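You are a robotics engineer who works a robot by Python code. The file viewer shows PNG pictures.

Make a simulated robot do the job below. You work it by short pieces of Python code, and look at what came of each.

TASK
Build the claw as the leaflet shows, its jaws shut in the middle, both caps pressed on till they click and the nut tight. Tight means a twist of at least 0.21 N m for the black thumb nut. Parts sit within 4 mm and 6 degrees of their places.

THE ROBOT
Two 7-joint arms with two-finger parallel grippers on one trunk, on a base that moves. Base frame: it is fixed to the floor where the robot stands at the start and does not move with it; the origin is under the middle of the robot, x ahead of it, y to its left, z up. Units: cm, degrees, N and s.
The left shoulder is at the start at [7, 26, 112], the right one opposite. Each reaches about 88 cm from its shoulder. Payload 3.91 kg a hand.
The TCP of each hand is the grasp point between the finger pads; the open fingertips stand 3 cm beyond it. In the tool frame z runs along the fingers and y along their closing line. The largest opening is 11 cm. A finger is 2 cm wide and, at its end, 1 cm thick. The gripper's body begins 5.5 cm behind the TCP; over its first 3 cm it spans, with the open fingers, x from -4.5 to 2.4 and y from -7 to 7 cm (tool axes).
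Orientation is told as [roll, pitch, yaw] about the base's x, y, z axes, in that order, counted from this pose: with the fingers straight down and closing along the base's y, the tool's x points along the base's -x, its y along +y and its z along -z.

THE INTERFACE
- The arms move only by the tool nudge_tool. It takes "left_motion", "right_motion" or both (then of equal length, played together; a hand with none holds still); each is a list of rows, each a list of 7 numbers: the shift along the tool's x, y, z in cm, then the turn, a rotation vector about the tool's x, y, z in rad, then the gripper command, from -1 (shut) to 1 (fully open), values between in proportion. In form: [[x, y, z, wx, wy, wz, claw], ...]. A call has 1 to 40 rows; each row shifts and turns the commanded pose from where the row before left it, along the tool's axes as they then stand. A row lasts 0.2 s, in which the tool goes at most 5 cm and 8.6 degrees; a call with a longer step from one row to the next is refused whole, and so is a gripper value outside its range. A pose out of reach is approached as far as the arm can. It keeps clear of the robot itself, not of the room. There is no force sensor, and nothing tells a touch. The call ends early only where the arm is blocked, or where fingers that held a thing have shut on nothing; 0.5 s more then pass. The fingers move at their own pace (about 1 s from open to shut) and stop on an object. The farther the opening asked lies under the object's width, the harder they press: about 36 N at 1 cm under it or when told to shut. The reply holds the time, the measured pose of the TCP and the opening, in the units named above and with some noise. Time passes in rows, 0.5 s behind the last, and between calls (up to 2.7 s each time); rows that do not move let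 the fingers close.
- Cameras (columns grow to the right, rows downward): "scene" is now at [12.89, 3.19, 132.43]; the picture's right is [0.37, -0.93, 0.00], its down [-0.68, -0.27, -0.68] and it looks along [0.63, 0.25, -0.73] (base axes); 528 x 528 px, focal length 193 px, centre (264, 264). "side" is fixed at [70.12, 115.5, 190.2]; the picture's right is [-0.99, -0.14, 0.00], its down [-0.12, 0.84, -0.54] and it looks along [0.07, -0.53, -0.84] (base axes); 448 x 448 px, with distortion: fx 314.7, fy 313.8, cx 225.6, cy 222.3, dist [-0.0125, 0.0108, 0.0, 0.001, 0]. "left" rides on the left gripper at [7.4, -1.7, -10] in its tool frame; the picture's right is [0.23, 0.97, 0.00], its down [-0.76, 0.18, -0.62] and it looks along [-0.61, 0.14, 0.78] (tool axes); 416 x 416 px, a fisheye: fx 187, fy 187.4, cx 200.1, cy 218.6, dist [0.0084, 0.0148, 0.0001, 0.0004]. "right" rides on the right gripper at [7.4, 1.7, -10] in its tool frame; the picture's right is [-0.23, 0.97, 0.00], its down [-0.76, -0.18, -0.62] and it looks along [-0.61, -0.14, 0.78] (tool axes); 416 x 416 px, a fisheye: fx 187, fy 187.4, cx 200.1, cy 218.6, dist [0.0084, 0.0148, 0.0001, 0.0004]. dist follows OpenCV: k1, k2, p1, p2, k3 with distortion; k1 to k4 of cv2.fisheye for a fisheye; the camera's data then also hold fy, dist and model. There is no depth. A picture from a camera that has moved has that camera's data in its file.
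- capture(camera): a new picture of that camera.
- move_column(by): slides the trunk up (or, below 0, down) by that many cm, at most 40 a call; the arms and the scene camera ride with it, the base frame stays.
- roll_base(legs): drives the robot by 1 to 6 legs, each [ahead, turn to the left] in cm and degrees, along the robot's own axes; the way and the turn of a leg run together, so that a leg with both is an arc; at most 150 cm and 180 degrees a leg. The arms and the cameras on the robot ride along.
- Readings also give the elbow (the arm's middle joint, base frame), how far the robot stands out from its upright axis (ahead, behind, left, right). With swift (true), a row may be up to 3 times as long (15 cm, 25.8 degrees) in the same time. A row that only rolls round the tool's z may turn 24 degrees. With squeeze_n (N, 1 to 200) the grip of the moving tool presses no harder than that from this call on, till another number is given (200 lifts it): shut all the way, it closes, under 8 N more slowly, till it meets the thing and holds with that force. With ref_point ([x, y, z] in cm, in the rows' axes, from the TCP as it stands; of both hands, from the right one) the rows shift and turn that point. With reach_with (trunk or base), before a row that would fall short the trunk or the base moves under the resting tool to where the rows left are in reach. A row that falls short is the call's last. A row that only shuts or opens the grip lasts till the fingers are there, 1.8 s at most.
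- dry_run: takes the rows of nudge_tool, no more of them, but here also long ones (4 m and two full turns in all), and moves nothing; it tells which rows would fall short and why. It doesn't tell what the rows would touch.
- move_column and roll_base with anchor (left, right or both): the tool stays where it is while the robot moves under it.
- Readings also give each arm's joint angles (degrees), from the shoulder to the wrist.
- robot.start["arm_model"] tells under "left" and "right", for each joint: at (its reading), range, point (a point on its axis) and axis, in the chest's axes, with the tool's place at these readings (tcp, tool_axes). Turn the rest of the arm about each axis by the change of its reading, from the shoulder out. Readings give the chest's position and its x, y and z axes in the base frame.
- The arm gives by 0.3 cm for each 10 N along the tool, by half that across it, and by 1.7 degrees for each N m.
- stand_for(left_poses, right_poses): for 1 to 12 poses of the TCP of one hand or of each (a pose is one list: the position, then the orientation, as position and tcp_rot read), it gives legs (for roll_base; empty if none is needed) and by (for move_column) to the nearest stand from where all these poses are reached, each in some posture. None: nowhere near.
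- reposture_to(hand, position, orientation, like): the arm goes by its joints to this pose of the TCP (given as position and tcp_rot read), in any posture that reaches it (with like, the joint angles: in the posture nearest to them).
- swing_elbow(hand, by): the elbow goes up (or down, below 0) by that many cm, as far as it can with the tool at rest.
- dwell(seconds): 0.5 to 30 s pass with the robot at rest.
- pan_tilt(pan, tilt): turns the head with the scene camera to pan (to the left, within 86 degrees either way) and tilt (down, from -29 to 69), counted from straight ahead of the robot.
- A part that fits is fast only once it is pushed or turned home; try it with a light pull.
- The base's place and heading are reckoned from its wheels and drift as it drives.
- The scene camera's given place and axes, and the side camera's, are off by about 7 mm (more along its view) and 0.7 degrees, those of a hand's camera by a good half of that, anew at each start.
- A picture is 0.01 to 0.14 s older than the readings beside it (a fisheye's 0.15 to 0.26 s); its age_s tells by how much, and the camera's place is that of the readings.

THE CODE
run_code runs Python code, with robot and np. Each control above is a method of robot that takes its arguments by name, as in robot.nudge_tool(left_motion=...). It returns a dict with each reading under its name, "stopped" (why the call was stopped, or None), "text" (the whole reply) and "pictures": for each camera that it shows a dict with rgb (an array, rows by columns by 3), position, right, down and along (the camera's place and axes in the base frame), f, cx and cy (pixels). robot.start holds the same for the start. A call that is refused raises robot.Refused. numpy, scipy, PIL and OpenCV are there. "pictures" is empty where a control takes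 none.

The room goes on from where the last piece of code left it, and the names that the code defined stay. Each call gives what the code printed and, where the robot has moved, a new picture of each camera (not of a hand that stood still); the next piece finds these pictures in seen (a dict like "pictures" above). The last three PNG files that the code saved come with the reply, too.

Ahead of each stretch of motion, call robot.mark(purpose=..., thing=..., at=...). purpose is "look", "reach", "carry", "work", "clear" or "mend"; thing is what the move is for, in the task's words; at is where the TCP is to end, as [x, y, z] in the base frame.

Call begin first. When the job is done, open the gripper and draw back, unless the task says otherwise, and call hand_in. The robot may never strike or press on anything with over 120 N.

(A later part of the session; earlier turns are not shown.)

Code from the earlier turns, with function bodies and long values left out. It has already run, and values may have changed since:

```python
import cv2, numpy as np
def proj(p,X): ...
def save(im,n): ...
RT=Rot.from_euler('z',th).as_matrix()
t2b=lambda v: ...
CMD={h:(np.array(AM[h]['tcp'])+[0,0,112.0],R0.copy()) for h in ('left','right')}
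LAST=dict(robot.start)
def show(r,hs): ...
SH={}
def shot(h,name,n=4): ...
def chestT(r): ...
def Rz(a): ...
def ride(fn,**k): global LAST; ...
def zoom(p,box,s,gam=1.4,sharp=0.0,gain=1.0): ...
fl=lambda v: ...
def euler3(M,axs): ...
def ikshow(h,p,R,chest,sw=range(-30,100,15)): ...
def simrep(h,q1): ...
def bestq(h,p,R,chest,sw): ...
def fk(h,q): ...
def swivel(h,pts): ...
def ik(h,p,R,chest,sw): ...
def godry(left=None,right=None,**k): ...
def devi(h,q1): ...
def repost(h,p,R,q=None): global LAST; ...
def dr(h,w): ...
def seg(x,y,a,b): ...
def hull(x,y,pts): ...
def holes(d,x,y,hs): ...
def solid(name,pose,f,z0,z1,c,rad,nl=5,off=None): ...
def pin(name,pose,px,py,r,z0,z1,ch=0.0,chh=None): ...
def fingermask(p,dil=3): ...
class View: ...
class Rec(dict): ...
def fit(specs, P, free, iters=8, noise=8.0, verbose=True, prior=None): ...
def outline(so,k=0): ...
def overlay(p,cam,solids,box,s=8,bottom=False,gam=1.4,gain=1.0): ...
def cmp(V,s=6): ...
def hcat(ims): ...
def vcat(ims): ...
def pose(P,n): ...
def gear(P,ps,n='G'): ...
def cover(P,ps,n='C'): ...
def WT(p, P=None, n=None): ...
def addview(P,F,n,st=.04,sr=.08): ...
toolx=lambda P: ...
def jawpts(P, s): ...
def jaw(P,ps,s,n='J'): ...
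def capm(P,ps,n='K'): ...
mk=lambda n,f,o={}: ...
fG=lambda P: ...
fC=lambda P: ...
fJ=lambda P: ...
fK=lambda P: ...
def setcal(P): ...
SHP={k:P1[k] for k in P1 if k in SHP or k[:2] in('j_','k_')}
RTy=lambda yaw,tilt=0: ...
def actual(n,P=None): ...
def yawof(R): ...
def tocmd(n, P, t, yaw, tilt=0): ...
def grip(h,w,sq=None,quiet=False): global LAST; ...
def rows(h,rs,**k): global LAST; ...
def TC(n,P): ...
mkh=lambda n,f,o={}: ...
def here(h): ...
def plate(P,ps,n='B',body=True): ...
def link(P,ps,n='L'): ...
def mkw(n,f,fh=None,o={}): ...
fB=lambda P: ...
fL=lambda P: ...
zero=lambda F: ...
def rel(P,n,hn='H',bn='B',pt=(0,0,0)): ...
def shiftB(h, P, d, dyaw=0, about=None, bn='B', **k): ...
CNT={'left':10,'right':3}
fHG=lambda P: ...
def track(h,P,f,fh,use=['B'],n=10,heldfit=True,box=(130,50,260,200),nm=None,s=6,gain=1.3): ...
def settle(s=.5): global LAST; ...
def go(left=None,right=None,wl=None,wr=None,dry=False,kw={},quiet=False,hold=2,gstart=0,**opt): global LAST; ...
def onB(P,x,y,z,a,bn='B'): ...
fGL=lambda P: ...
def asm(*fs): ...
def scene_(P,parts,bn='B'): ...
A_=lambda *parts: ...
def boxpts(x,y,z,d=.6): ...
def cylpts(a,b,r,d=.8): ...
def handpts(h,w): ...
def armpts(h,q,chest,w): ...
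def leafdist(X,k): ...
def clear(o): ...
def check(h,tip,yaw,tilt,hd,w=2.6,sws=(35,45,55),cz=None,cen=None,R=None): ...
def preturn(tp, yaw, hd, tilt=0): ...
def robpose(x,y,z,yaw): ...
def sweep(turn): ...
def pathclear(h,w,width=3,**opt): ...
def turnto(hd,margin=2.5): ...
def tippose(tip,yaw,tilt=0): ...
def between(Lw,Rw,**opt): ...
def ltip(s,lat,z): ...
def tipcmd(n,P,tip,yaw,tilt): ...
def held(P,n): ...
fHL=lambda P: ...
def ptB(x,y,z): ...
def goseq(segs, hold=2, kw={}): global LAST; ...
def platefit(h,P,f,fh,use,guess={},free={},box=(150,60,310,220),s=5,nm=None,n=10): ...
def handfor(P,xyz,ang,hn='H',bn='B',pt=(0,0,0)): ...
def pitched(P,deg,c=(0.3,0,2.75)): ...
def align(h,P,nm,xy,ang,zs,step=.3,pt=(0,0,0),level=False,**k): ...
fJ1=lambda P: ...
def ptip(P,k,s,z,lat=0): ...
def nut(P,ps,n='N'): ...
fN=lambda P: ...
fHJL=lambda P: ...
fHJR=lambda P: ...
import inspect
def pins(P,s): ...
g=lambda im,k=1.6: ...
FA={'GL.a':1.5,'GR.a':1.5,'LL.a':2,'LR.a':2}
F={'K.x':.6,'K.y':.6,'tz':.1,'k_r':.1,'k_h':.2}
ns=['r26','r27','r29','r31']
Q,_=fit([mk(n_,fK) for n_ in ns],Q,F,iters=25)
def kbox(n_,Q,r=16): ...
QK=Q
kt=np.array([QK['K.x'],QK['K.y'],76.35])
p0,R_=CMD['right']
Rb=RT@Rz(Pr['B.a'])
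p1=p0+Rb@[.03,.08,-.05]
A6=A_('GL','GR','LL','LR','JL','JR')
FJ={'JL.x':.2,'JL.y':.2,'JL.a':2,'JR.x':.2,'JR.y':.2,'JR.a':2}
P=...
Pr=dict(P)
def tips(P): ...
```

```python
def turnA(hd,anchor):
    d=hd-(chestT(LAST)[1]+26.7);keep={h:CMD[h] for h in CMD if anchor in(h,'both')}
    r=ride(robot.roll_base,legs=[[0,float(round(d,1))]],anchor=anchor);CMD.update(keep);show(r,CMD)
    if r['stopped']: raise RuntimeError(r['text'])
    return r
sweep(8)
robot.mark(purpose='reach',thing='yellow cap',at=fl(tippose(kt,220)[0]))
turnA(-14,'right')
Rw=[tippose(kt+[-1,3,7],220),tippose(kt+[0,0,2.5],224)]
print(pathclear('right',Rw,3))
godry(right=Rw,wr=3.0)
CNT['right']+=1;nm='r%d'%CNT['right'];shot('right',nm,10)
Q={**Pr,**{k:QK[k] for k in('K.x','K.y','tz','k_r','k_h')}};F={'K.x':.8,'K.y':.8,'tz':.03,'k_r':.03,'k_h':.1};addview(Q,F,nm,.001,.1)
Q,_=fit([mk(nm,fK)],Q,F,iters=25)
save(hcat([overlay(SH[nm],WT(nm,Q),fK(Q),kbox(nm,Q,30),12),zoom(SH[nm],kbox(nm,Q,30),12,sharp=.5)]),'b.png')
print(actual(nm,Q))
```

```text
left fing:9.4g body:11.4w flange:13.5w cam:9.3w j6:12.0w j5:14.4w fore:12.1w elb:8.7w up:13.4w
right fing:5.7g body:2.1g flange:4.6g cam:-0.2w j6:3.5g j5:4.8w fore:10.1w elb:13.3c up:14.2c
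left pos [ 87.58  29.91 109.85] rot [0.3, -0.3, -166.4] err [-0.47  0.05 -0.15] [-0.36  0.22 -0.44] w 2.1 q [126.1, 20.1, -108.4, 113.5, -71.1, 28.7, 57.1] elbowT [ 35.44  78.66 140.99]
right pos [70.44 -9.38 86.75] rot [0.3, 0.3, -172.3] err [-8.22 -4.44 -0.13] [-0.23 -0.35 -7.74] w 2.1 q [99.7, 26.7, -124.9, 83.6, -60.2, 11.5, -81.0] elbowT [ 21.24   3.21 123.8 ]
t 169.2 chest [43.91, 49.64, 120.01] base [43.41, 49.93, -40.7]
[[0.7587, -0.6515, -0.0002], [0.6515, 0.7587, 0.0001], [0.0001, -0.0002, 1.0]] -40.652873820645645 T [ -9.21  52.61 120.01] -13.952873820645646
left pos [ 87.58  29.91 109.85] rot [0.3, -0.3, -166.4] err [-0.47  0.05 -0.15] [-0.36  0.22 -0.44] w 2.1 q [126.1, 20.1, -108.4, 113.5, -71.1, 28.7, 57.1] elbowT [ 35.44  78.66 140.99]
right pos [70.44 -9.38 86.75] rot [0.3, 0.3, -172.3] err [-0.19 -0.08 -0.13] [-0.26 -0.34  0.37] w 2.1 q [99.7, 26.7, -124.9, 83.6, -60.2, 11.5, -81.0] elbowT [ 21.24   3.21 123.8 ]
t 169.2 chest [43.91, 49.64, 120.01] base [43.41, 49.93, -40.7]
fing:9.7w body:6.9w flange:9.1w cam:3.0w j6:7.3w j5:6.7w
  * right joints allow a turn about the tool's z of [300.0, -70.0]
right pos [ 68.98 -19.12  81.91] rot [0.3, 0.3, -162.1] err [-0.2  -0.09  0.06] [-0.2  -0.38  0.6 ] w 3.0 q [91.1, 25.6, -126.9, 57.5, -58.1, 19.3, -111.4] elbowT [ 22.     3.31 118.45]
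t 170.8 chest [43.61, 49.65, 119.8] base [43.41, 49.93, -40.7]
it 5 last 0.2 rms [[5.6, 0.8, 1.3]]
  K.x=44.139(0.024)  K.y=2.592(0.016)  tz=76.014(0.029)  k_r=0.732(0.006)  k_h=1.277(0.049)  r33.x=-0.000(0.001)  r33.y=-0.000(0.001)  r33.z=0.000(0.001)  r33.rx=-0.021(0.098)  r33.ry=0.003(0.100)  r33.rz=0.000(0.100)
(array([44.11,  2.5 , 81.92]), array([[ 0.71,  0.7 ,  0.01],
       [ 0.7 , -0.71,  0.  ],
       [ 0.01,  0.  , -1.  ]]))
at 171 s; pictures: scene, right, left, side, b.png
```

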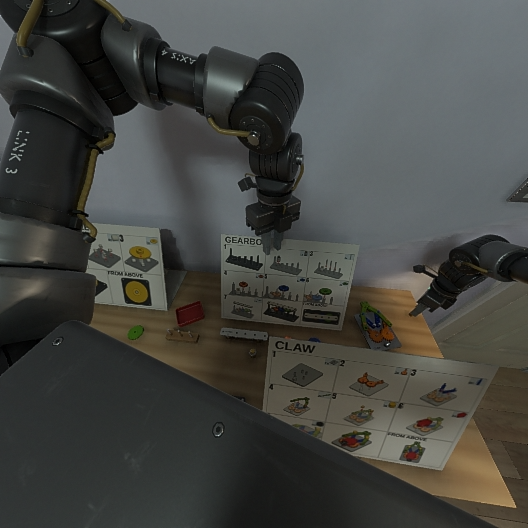

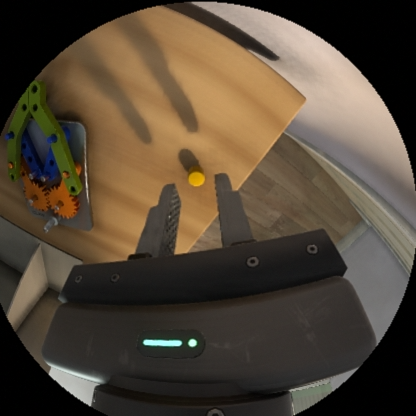

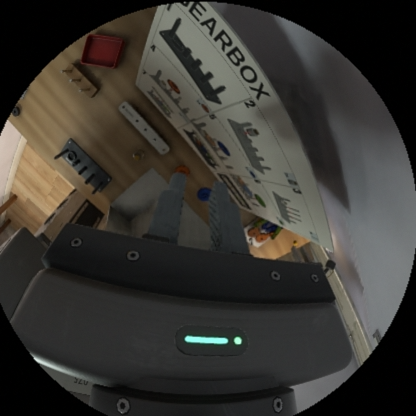

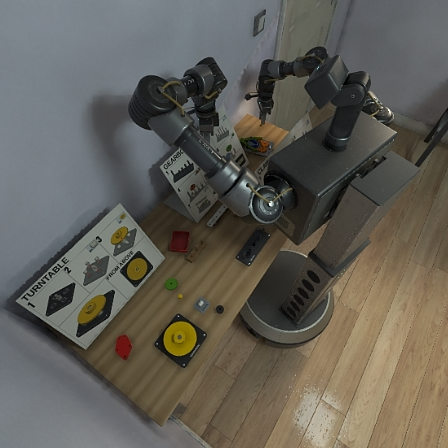

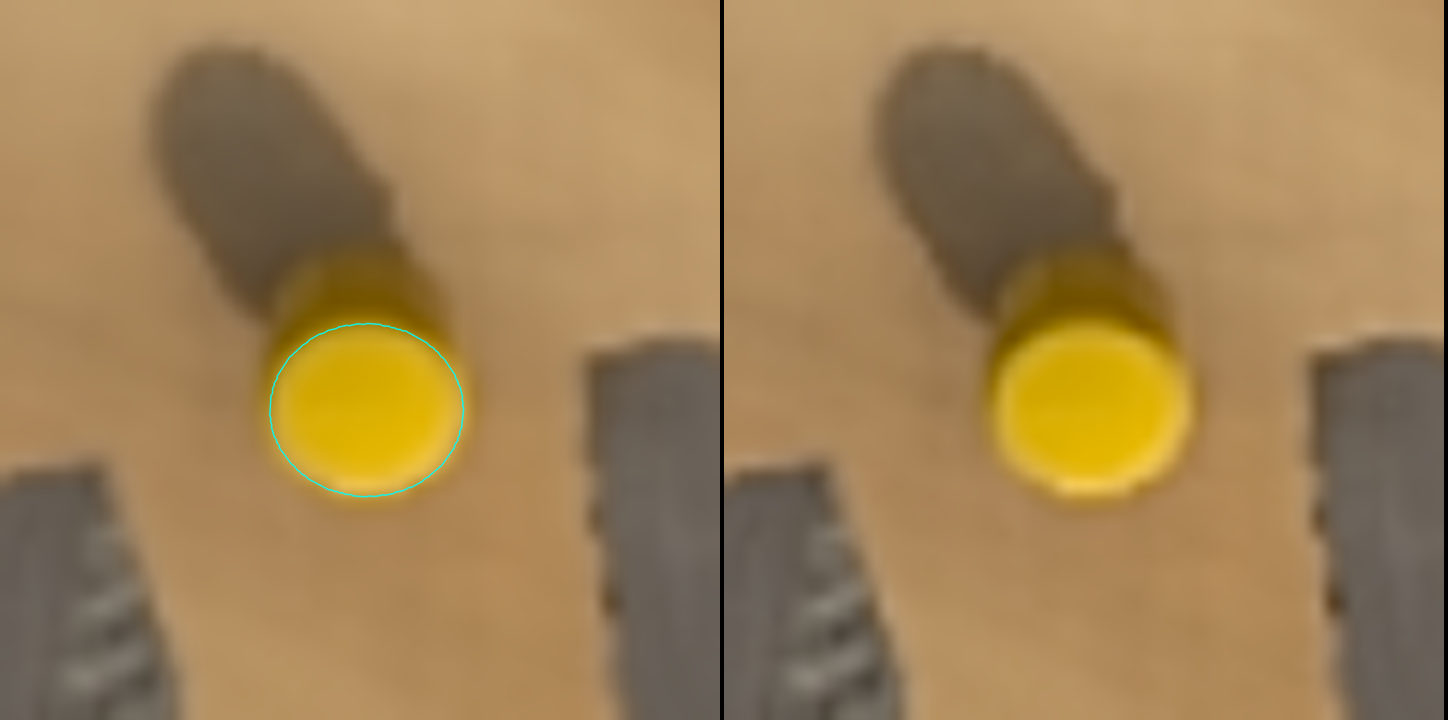

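```python
QK=Q
t_=np.array([Q['K.x'],Q['K.y'],76.02+3.24])
godry(right=[tocmd(nm,Q,t_,224.5)],step=1.2,wr=2.4)
CNT['right']+=1;n2='r%d'%CNT['right'];shot('right',n2,10)
F={'K.x':.8,'K.y':.8,'tz':.03,'k_r':.03,'k_h':.1};addview(Q,F,nm,.05,.1);addview(Q,F,n2,.05,.1)
Q,_=fit([mk(nm,fK),mk(n2,fK)],Q,F,iters=25)
ta,Ra=actual(n2,Q);hk=Ra.T@(np.array([Q['K.x'],Q['K.y'],Q['tz']])-ta);print('cap in tool',hk)
assert abs(hk[0])<.25 and abs(hk[1])<.25 and 3.08<hk[2]<3.45
rows('right',[[0,0,0,0,0,0,-1]]*2,squeeze_n=200)
CNT['right']+=1;nm='r%d'%CNT['right'];shot('right',nm,10)
fHK=lambda P:capm(P,held(P,'H'),'H')
HK={**Q,'H.x':hk[0],'H.y':0,'H.z':hk[2],'H.a':0,'H.rx':0,'H.ry':0};addview(HK,{},nm,.1,.1)
HK,_=fit([mkh(nm,fHK)],HK,{'H.x':.3,'H.y':.3,'H.z':.05},iters=20)
bk=(170,155,230,215)
save(hcat([overlay(SH[n2],WT(n2,Q),fK(Q),bk,9),overlay(SH[nm],TC(nm,HK),fHK(HK),bk,9),zoom(SH[nm],bk,9,sharp=.5)]),'b.png')
```

```text
* right joints allow a turn about the tool's z of [310.0, -70.0]
right pos [ 69.03 -19.05  79.29] rot [0.3, 0.3, -162.1] err [-0.22 -0.1   0.1 ] [-0.2  -0.38  0.68] w 2.39 q [87.9, 24.2, -127.4, 54.1, -56.0, 19.5, -112.0] elbowT [ 22.18   4.25 116.68]
t 172.1 chest [43.62, 49.64, 119.8] base [43.41, 49.93, -40.7]
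it 4 last 0.1 rms [[5.6, 0.8, 1.3], [4.5, 0.6, 1.3]]
  K.x=44.202(0.026)  K.y=2.612(0.023)  tz=76.019(0.028)  k_r=0.725(0.004)  k_h=1.342(0.035)  r33.x=0.028(0.027)  r33.y=-0.001(0.024)  r33.z=-0.013(0.044)  r33.rx=-0.032(0.099)  r33.ry=-0.010(0.098)  r33.rz=-0.000(0.100)  r34.x=0.007(0.025)  r34.y=0.037(0.023)  r34.z=0.017(0.039)  r34.rx=-0.017(0.099)  r34.ry=0.006(0.099)  r34.rz=0.000(0.100)
cap in tool [-0.   -0.02  3.26]
  * right joints allow a turn about the tool's z of [310.0, -70.0]
right pos [ 69.06 -19.2   79.26] rot [0.3, 0.2, -162.4] err [-0.19 -0.25  0.07] [-0.23 -0.28  0.38] w 1.42 q [87.8, 24.2, -127.4, 53.8, -56.0, 19.6, -111.8] elbowT [ 22.7    4.13 116.5 ]
t 172.9 chest [43.62, 49.64, 119.8] base [43.41, 49.93, -40.7]
it 1 last 0.3 rms [[3.8, 0.5, 1.1]]
  H.x=-0.016(0.028)  H.y=-0.026(0.022)  H.z=3.266(0.048)
at 173 s; pictures: scene, right, side, b.png
```

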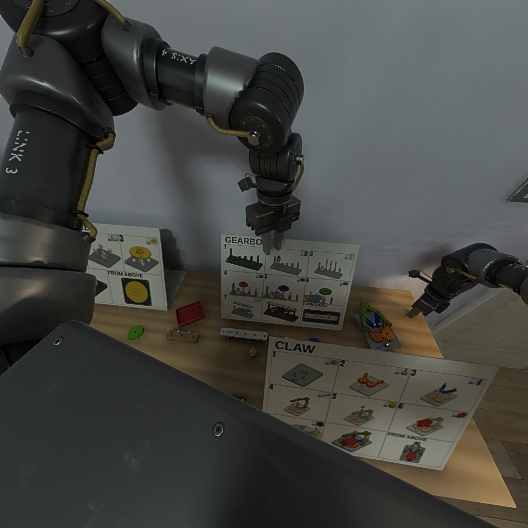

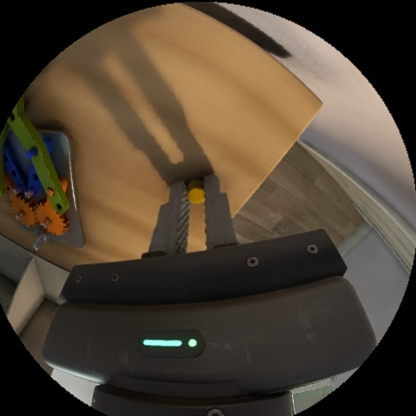

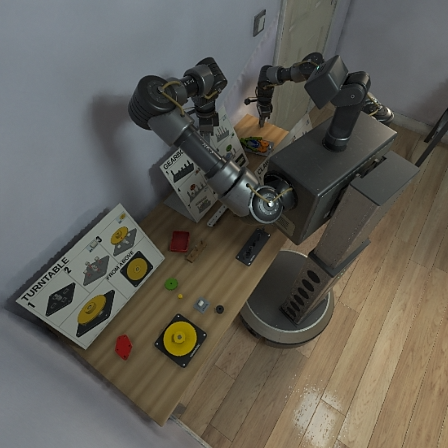

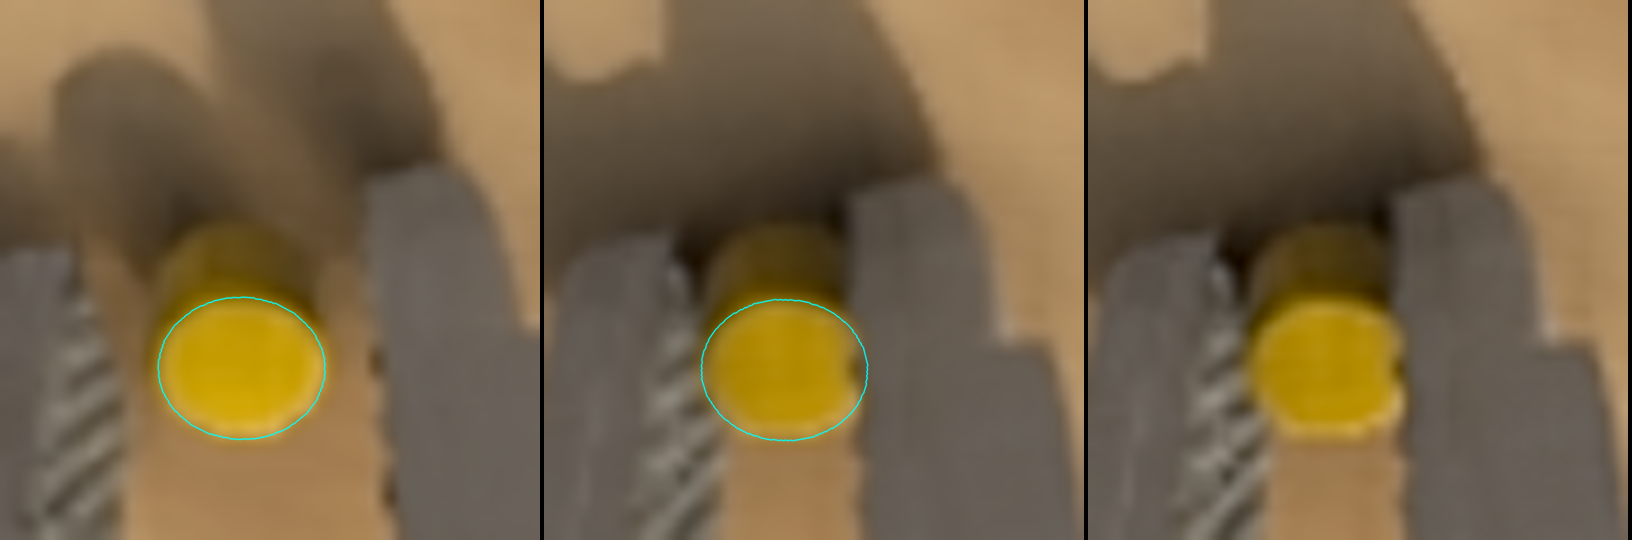

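```python
SHP['k_r']=.73;SHP['k_h']=1.31
HKR={'H.x':-.02,'H.y':-.02,'H.z':3.25,'H.a':0,'H.rx':0,'H.ry':0};rK0=nm
Pk={**Pr,**SHP,**HKR}
gp,lp,ja,jd=pins(Pk,-1);print(lp)
t_,y_=handfor(Pk,[*lp,3.5],220-Pk['B.a']);print(t_,y_)
p0,R_=CMD['right']
Rw=[(p0+[0,0,3],R_),tocmd(n2,Q,t_+[.5,-5,1.5],y_+1),tocmd(n2,Q,t_+[0,0,1.2],y_),tocmd(n2,Q,t_,y_)]
print(pathclear('right',Rw,1.5))
robot.mark(purpose='carry',thing='yellow cap',at=fl(t2b(t_-[0,0,1.9])))
godry(right=Rw,step=3)
P,nm=platefit('right',Pk,A6,fHK,['B','G','L','J'],free={**FA,**FJ},box=(95,115,235,255),s=6)
print(tips(P),pins(P,-1))
```

```text
[ 7.74 -2.93]
[42.36 15.72 83.61] 220.0
fing:10.2w body:6.9w flange:9.1w cam:2.9w j6:7.3w j5:6.7w
  * right joints allow a turn about the tool's z of [270.0, -100.0]
right pos [73.28 -6.37 83.47] rot [0.3, 0.5, -166.7] err [-0.23  0.04 -0.05] [-0.18 -0.55  0.65] w 1.41 q [92.4, 22.8, -117.3, 78.8, -63.9, 6.8, -86.9] elbowT [ 23.21   5.18 120.05]
t 175.0 chest [43.63, 49.67, 119.8] base [43.41, 49.93, -40.7]
it 5 last 0.1 rms [[4.7, 1.2, 1.3]]
  B.x=34.114(0.014)  B.y=16.381(0.017)  B.a=16.230(0.140)  B.z=76.861(0.021)  GL.a=24.903(0.216)  GR.a=-25.119(0.309)  LL.a=25.382(0.239)  LR.a=-23.977(0.361)  JL.x=4.303(0.013)  JL.y=3.956(0.013)  JL.a=-17.141(0.147)  JR.x=4.323(0.016)  JR.y=-3.988(0.015)  JR.a=18.339(0.163)  r36.x=0.000(0.001)  r36.y=0.000(0.001)  r36.z=-0.000(0.001)  r36.rx=-0.040(0.080)  r36.ry=-0.038(0.081)  r36.rz=0.010(0.094)
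r36 rel [7.645, -2.839, 3.378] [0.319, 0.498, -156.194]
[[[ 7.72  2.9 ]
  [10.34  0.77]
  [11.92  0.79]]

 [[ 7.71 -2.86]
  [10.29 -0.67]
  [11.87 -0.66]]] (array([ 4.33, -4.04]), array([ 7.77, -2.85]), np.float64(19.06270531008585), np.float64(3.6404005878399857))
at 175 s; pictures: scene, right, side, a.png
```

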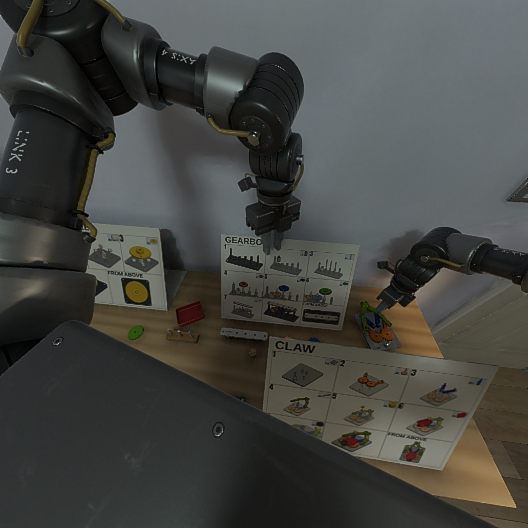

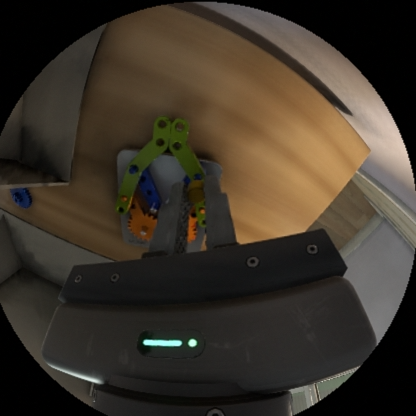

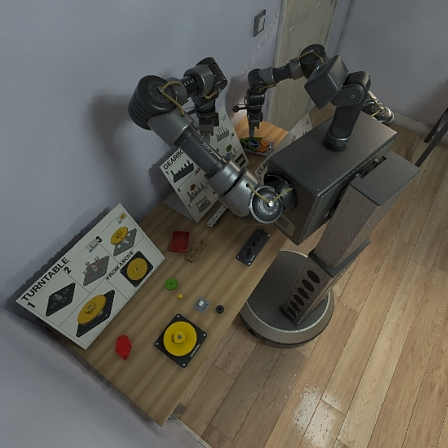

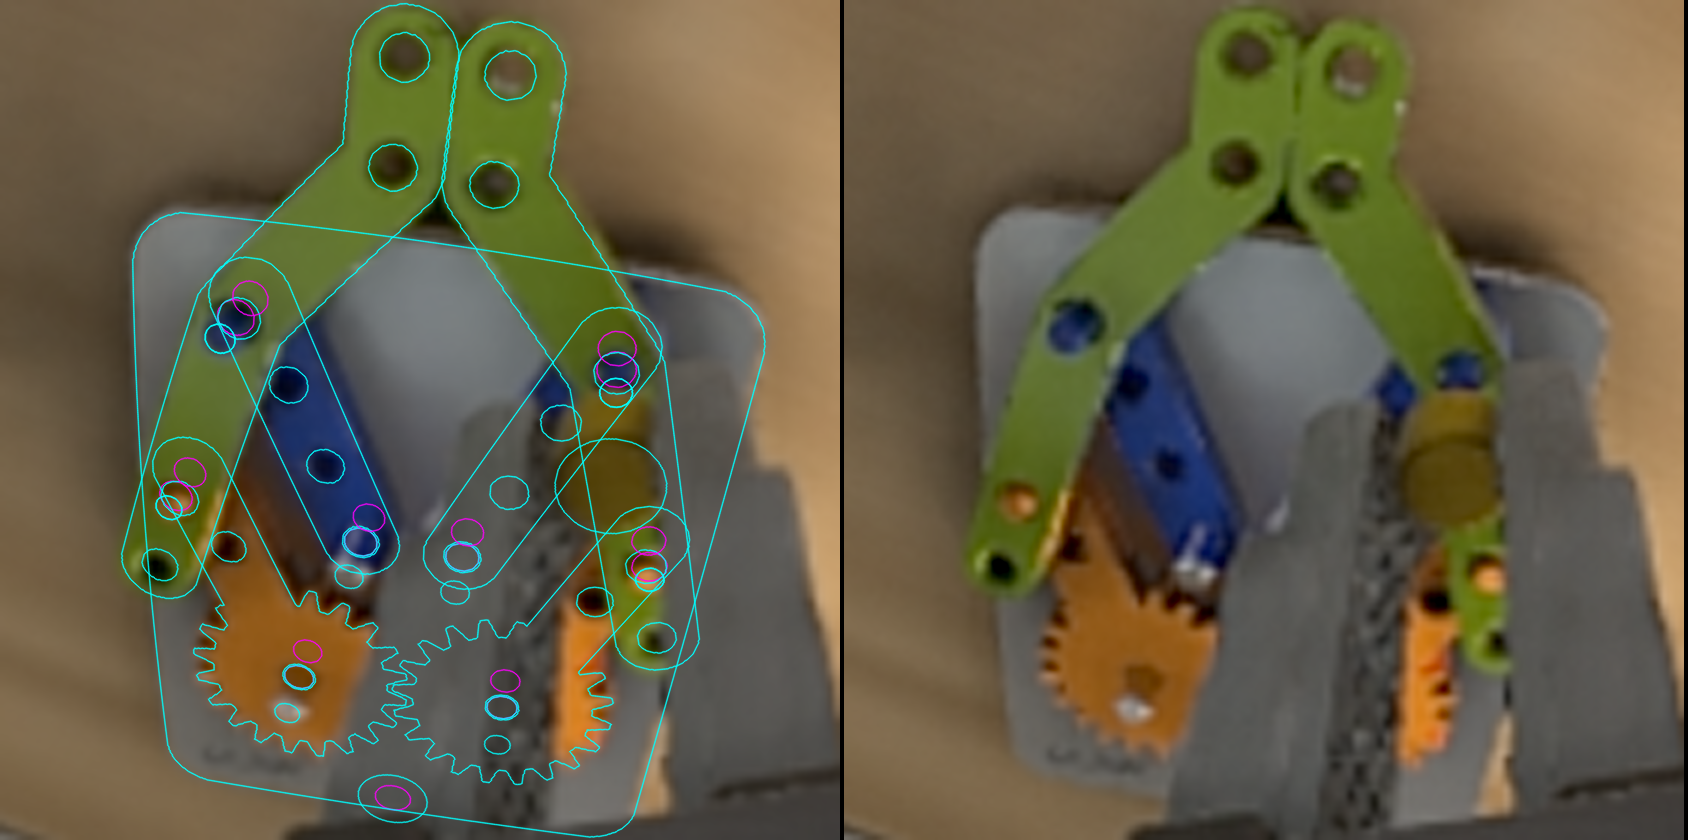

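```python
Pk=dict(P);kp=np.array([7.73,-2.86])
r_,e_=rel(P,nm)
align('right',Pk,nm,kp,e_[2],[2.9,2.5],step=.4)
P,nm=track('right',Pk,A6,fHK,use=['B','G','L','J'],box=(95,115,235,255),s=6,heldfit=False)
```

```text
shift [[0.085, -0.021, -0.478], [0.085, -0.021, -0.878]] turn [0. 0. 0.]
  * right joints allow a turn about the tool's z of [270.0, -100.0]
right pos [73.3  -6.5  82.66] rot [0.3, 0.5, -166.7] err [-0.29 -0.05  0.02] [-0.18 -0.55  0.65] w 1.41 q [91.4, 22.5, -117.6, 77.8, -63.3, 6.5, -87.4] elbowT [ 23.44   5.22 119.02]
t 176.3 chest [43.63, 49.64, 119.8] base [43.41, 49.93, -40.7]
it 4 last 0.2 rms [[4.8, 0.9, 1.3]]
  r37.x=-0.008(0.007)  r37.y=0.024(0.007)  r37.z=-0.046(0.015)  r37.rx=-0.009(0.068)  r37.ry=0.072(0.083)  r37.rz=-0.008(0.038)
r37 rel [7.694, -2.881, 2.51] [0.259, 0.367, -156.247]
actual-cmd [-0.19 -0.08 -0.02]
at 176 s; pictures: scene, right, side, a.png
```

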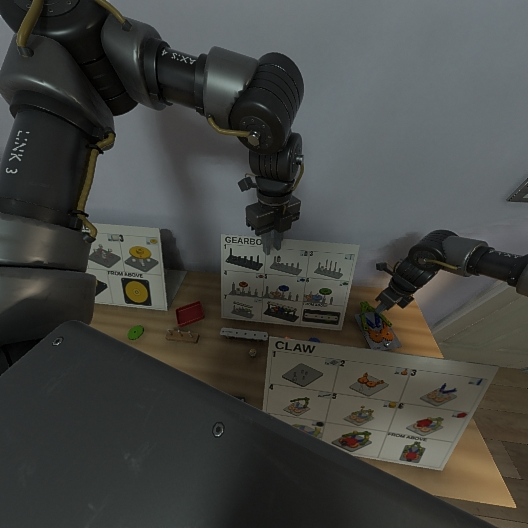

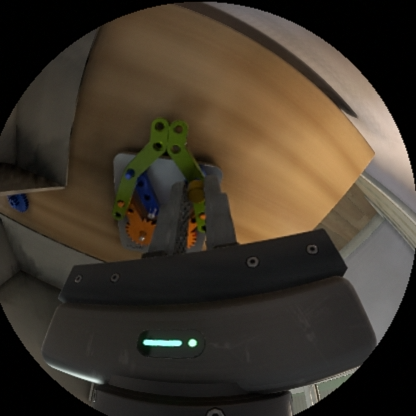

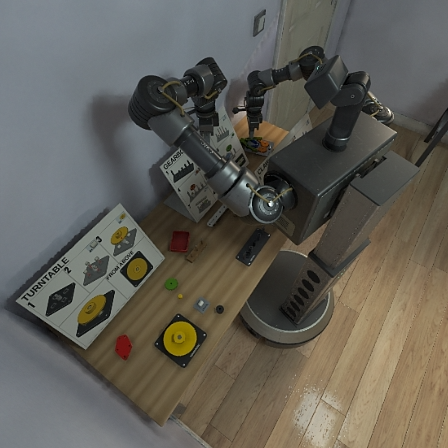

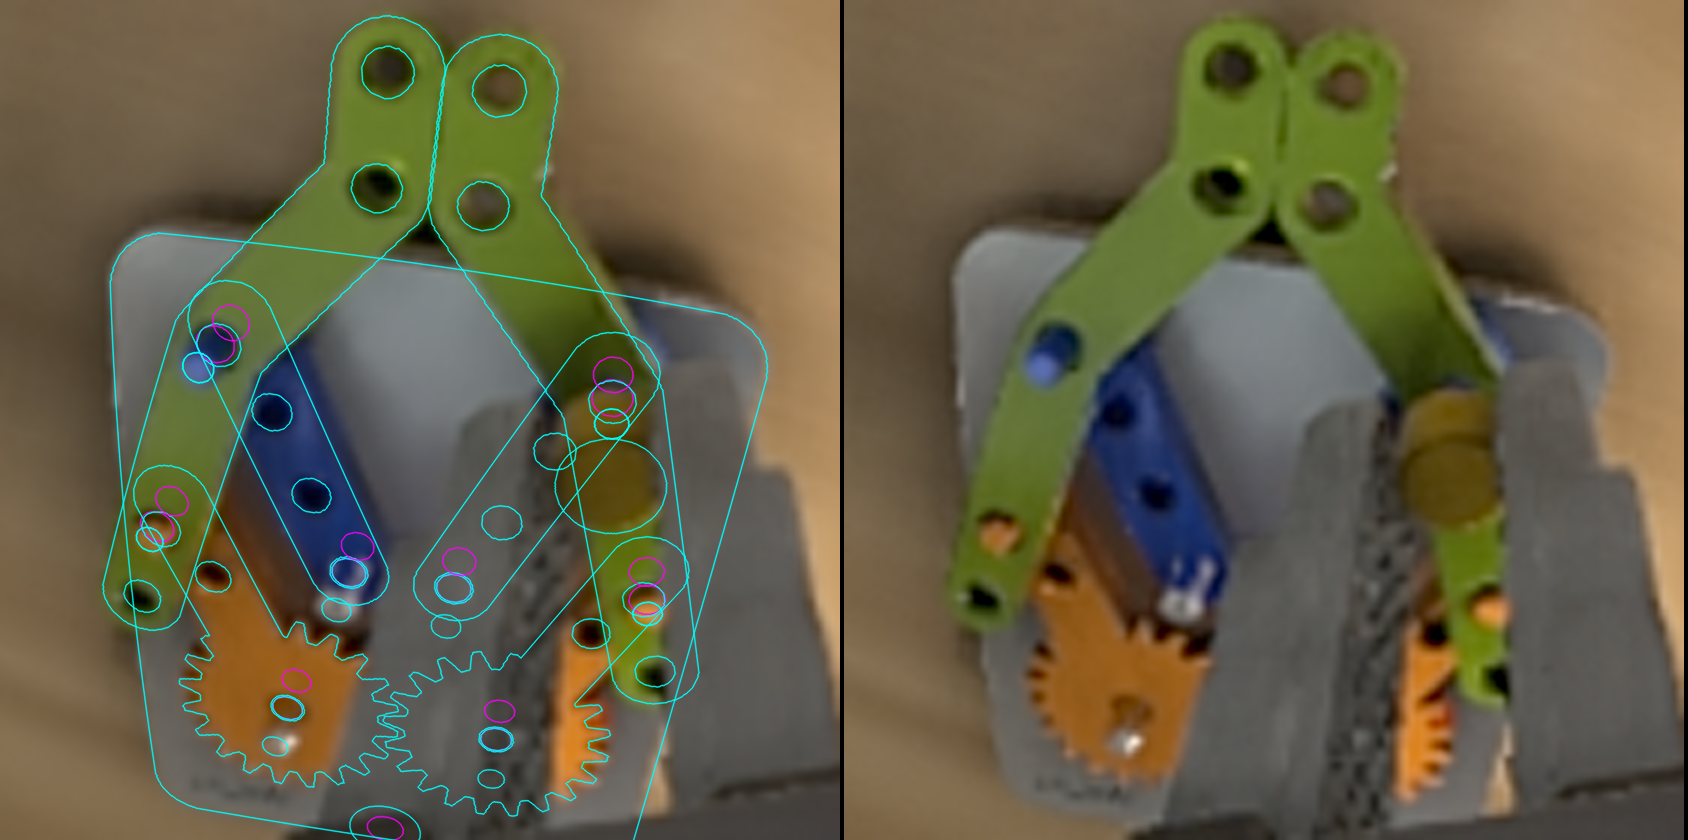

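```python
z0c=CMD['right'][0][2]-rel(P,nm)[0][2]
def kstat(h,P,nm,z0c):
    r_,e_=rel(P,nm);zc=CMD[h][0][2]-z0c
    Q=dict(P);Q,_=fit([mkh(nm,fHK)],Q,{'H.x':.01,'H.y':.1,'H.z':.3},iters=20,verbose=False)
    print('asked z %.2f  is %.3f  force~%.0f N  xy'%(zc,r_[2],(r_[2]-zc)/.03),np.round(r_[:2],3),'tilt',np.round(e_[:2],2),'cap in hand y,z %.3f %.3f'%(Q['H.y'],Q['H.z']))
kstat('right',P,nm,z0c)
robot.mark(purpose='work',thing='yellow cap (press on)',at=fl(CMD['right'][0]-[0,0,.95]))
shiftB('right',P,[[.025,.01,-.1],[.025,.01,-.7]],step=.24)
P,nm=track('right',Pk,A6,fHK,use=['B','G','L','J'],box=(95,115,235,255),s=6,heldfit=False)
kstat('right',P,nm,z0c)
```

```text
asked z 2.51  is 2.510  force~0 N  xy [ 7.69 -2.88] tilt [0.26 0.37] cap in hand y,z -0.026 3.259
  * right joints allow a turn about the tool's z of [270.0, -100.0]
right pos [73.42 -6.56 81.93] rot [0.3, 0.5, -166.7] err [-0.19 -0.12 -0.01] [-0.18 -0.55  0.65] w 1.41 q [90.7, 22.2, -117.8, 77.1, -62.7, 6.2, -87.6] elbowT [ 23.5    5.45 118.65]
t 177.6 chest [43.63, 49.64, 119.8] base [43.41, 49.93, -40.7]
it 8 last 0.2 rms [[4.8, 0.8, 1.3]]
  r38.x=-0.100(0.007)  r38.y=0.058(0.006)  r38.z=-0.010(0.016)  r38.rx=0.036(0.072)  r38.ry=0.017(0.083)  r38.rz=-0.081(0.038)
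r38 rel [7.737, -2.822, 1.842] [0.218, 0.524, -156.291]
actual-cmd [-0.19 -0.03  0.01]
asked z 1.81  is 1.842  force~1 N  xy [ 7.74 -2.82] tilt [0.22 0.52] cap in hand y,z -0.042 3.274
at 178 s; pictures: scene, right, side, a.png
```

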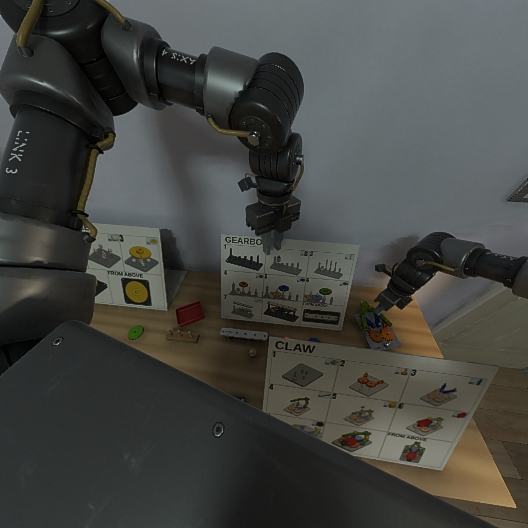

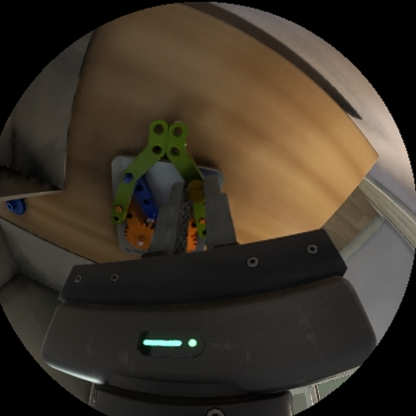

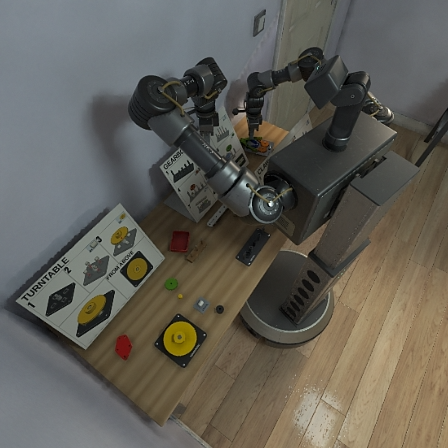

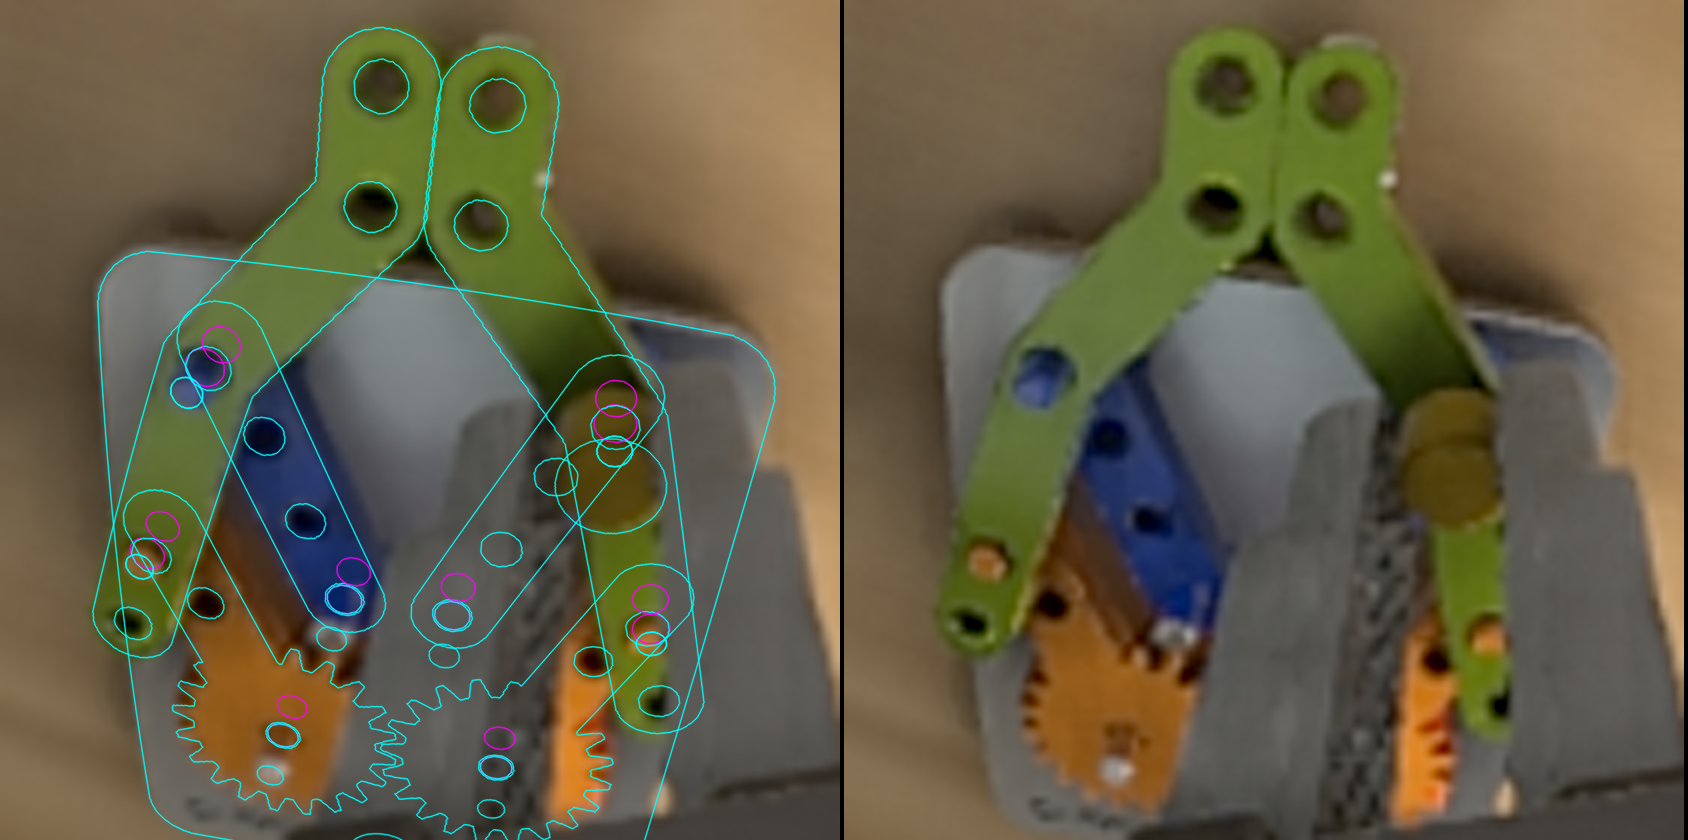

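```python
for i in range(3):
    shiftB('right',P,[[0,0,-.3]],step=.15,hold=1,quiet=True)
    P,nm=track('right',Pk,A6,fHK,use=['B','G','L','J'],box=(95,115,235,255),s=6,heldfit=False)
    kstat('right',P,nm,z0c)
    if np.linalg.norm(rel(P,nm)[0][:2]-kp)>.25: break
```

```text
it 6 last 0.3 rms [[4.9, 0.8, 1.3]]
  r39.x=-0.043(0.006)  r39.y=-0.034(0.006)  r39.z=0.083(0.016)  r39.rx=-0.072(0.069)  r39.ry=-0.064(0.080)  r39.rz=-0.134(0.038)
r39 rel [7.748, -2.855, 1.618] [0.418, 0.459, -156.39]
actual-cmd [-0.18 -0.05  0.09]
asked z 1.51  is 1.618  force~4 N  xy [ 7.75 -2.85] tilt [0.42 0.46] cap in hand y,z -0.064 3.298
it 7 last 0.2 rms [[5.0, 0.8, 1.2]]
  r40.x=-0.115(0.006)  r40.y=0.004(0.006)  r40.z=0.054(0.015)  r40.rx=0.035(0.064)  r40.ry=-0.064(0.075)  r40.rz=-0.234(0.035)
r40 rel [7.705, -2.885, 1.467] [0.317, 0.544, -156.463]
actual-cmd [-0.21 -0.1   0.24]
asked z 1.21  is 1.467  force~9 N  xy [ 7.71 -2.88] tilt [0.32 0.54] cap in hand y,z -0.081 3.310
it 8 last 0.2 rms [[5.1, 0.8, 1.4]]
  r41.x=-0.122(0.006)  r41.y=0.014(0.005)  r41.z=0.077(0.015)  r41.rx=-0.062(0.063)  r41.ry=-0.028(0.080)  r41.rz=-0.233(0.036)
r41 rel [7.723, -2.881, 1.472] [0.443, 0.506, -156.473]
actual-cmd [-0.2  -0.08  0.54]
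asked z 0.91  is 1.472  force~19 N  xy [ 7.72 -2.88] tilt [0.44 0.51] cap in hand y,z -0.079 3.316
at 180 s; pictures: scene, right, side, a.png
```

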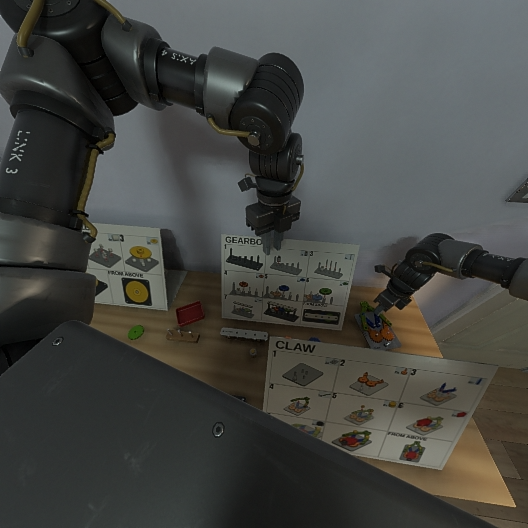

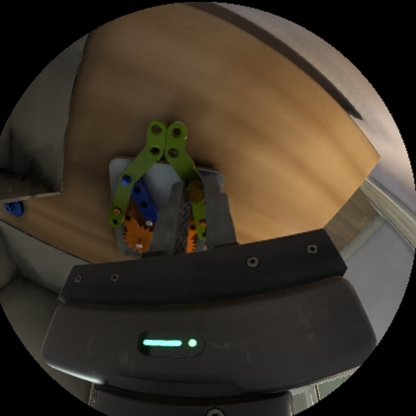

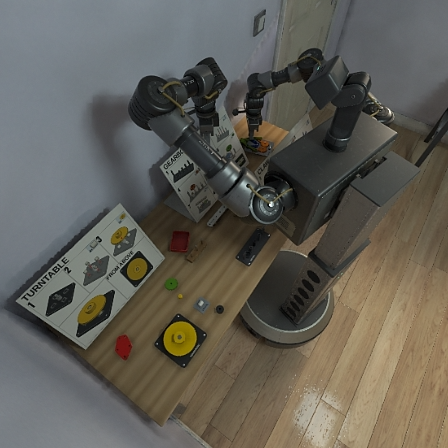

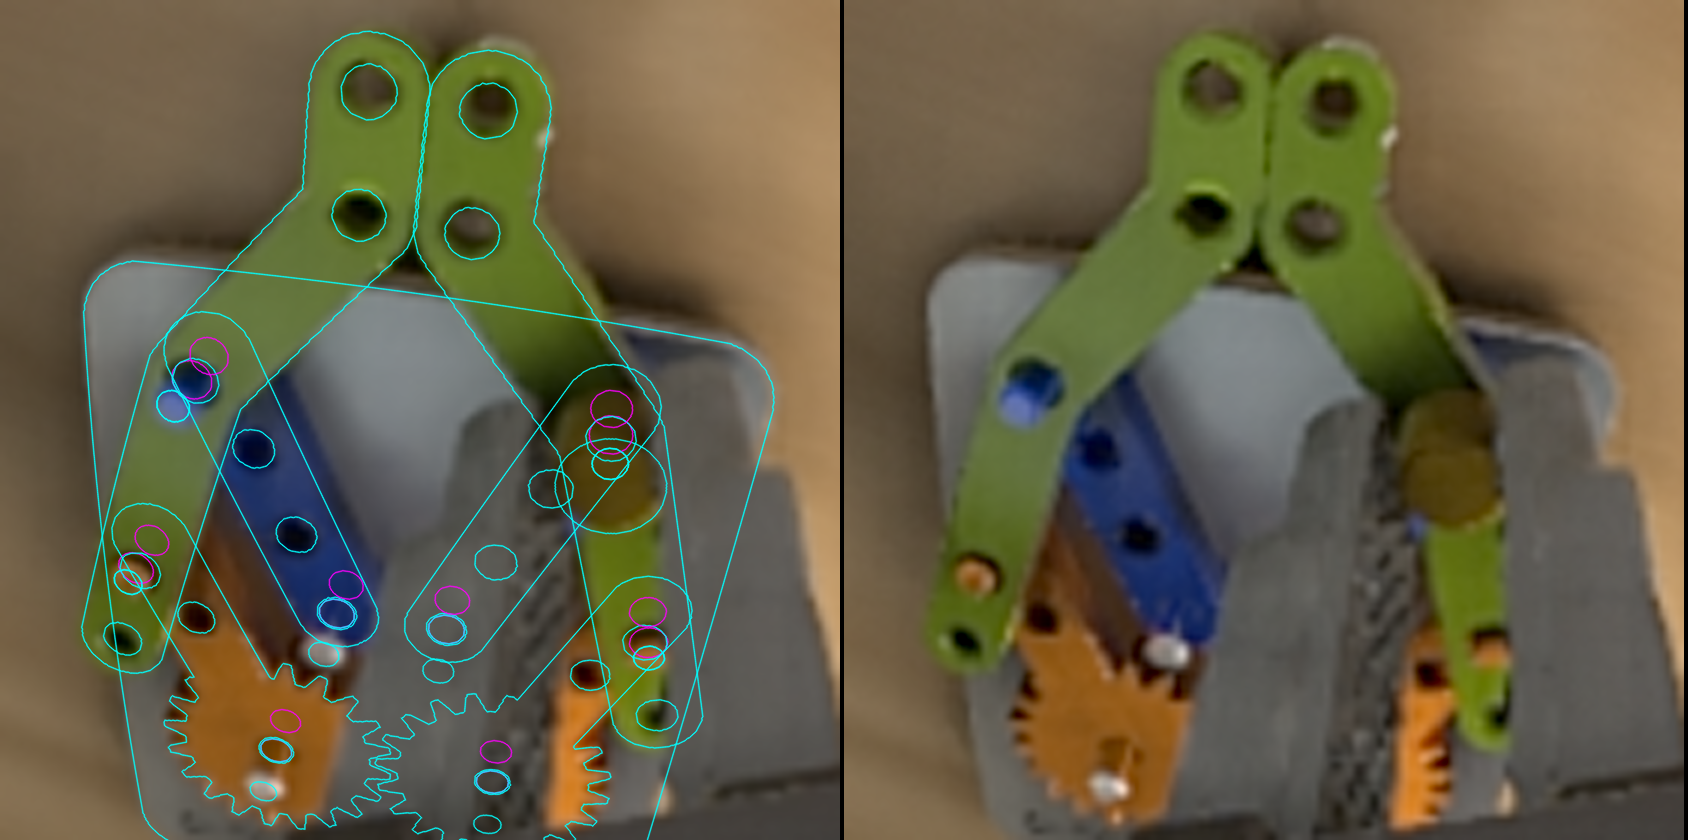

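```python
shiftB('right',P,[[0,0,-.35]],step=.18,hold=1,quiet=True)
P,nm=track('right',Pk,A6,fHK,use=['B','G','L','J'],box=(95,115,235,255),s=6,heldfit=False)
kstat('right',P,nm,z0c);nP=nm
zs=rel(P,nm)[0][2];up=zs+.27-(CMD['right'][0][2]-z0c)
robot.mark(purpose='work',thing='yellow cap (light pull)',at=fl(CMD['right'][0]+[0,0,up]))
shiftB('right',P,[[0,0,up]],step=.35)
P,nm=track('right',Pk,A6,fHK,use=['B','GL','LL','JL'],box=(95,115,235,255),s=6,heldfit=False)
kstat('right',P,nm,z0c)
save(hcat([zoom(SH[n_],(95,115,235,255),6,sharp=.5,gain=1.5) for n_ in(nP,nm)]),'b.png')
```

```text
it 12 last 0.3 rms [[5.4, 0.9, 1.5]]
  r42.x=-0.158(0.006)  r42.y=0.104(0.006)  r42.z=0.124(0.016)  r42.rx=-0.167(0.071)  r42.ry=-0.065(0.078)  r42.rz=-0.194(0.036)
r42 rel [7.776, -2.872, 1.485] [0.638, 0.495, -156.449]
actual-cmd [-0.16 -0.05  0.91]
asked z 0.56  is 1.485  force~31 N  xy [ 7.78 -2.87] tilt [0.64 0.49] cap in hand y,z -0.046 3.282
  * right joints allow a turn about the tool's z of [270.0, -100.0]
right pos [73.39 -6.52 81.69] rot [0.3, 0.5, -166.7] err [-0.22 -0.08 -0.19] [-0.18 -0.55  0.65] w 1.41 q [90.5, 22.2, -117.7, 77.0, -62.7, 6.1, -87.8] elbowT [ 22.98   5.34 118.48]
t 182.7 chest [43.85, 49.64, 119.63] base [43.41, 49.93, -40.7]
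it 5 last 0.3 rms [[5.0, 0.9, 1.4]]
  r43.x=-0.042(0.008)  r43.y=0.001(0.007)  r43.z=0.085(0.020)  r43.rx=-0.009(0.082)  r43.ry=-0.007(0.087)  r43.rz=-0.159(0.044)
r43 rel [7.746, -2.854, 1.706] [0.325, 0.519, -156.378]
actual-cmd [-0.18 -0.06 -0.07]
asked z 1.76  is 1.706  force~-2 N  xy [ 7.75 -2.85] tilt [0.33 0.52] cap in hand y,z -0.055 3.303
at 183 s; pictures: scene, side, a.png, b.png
```

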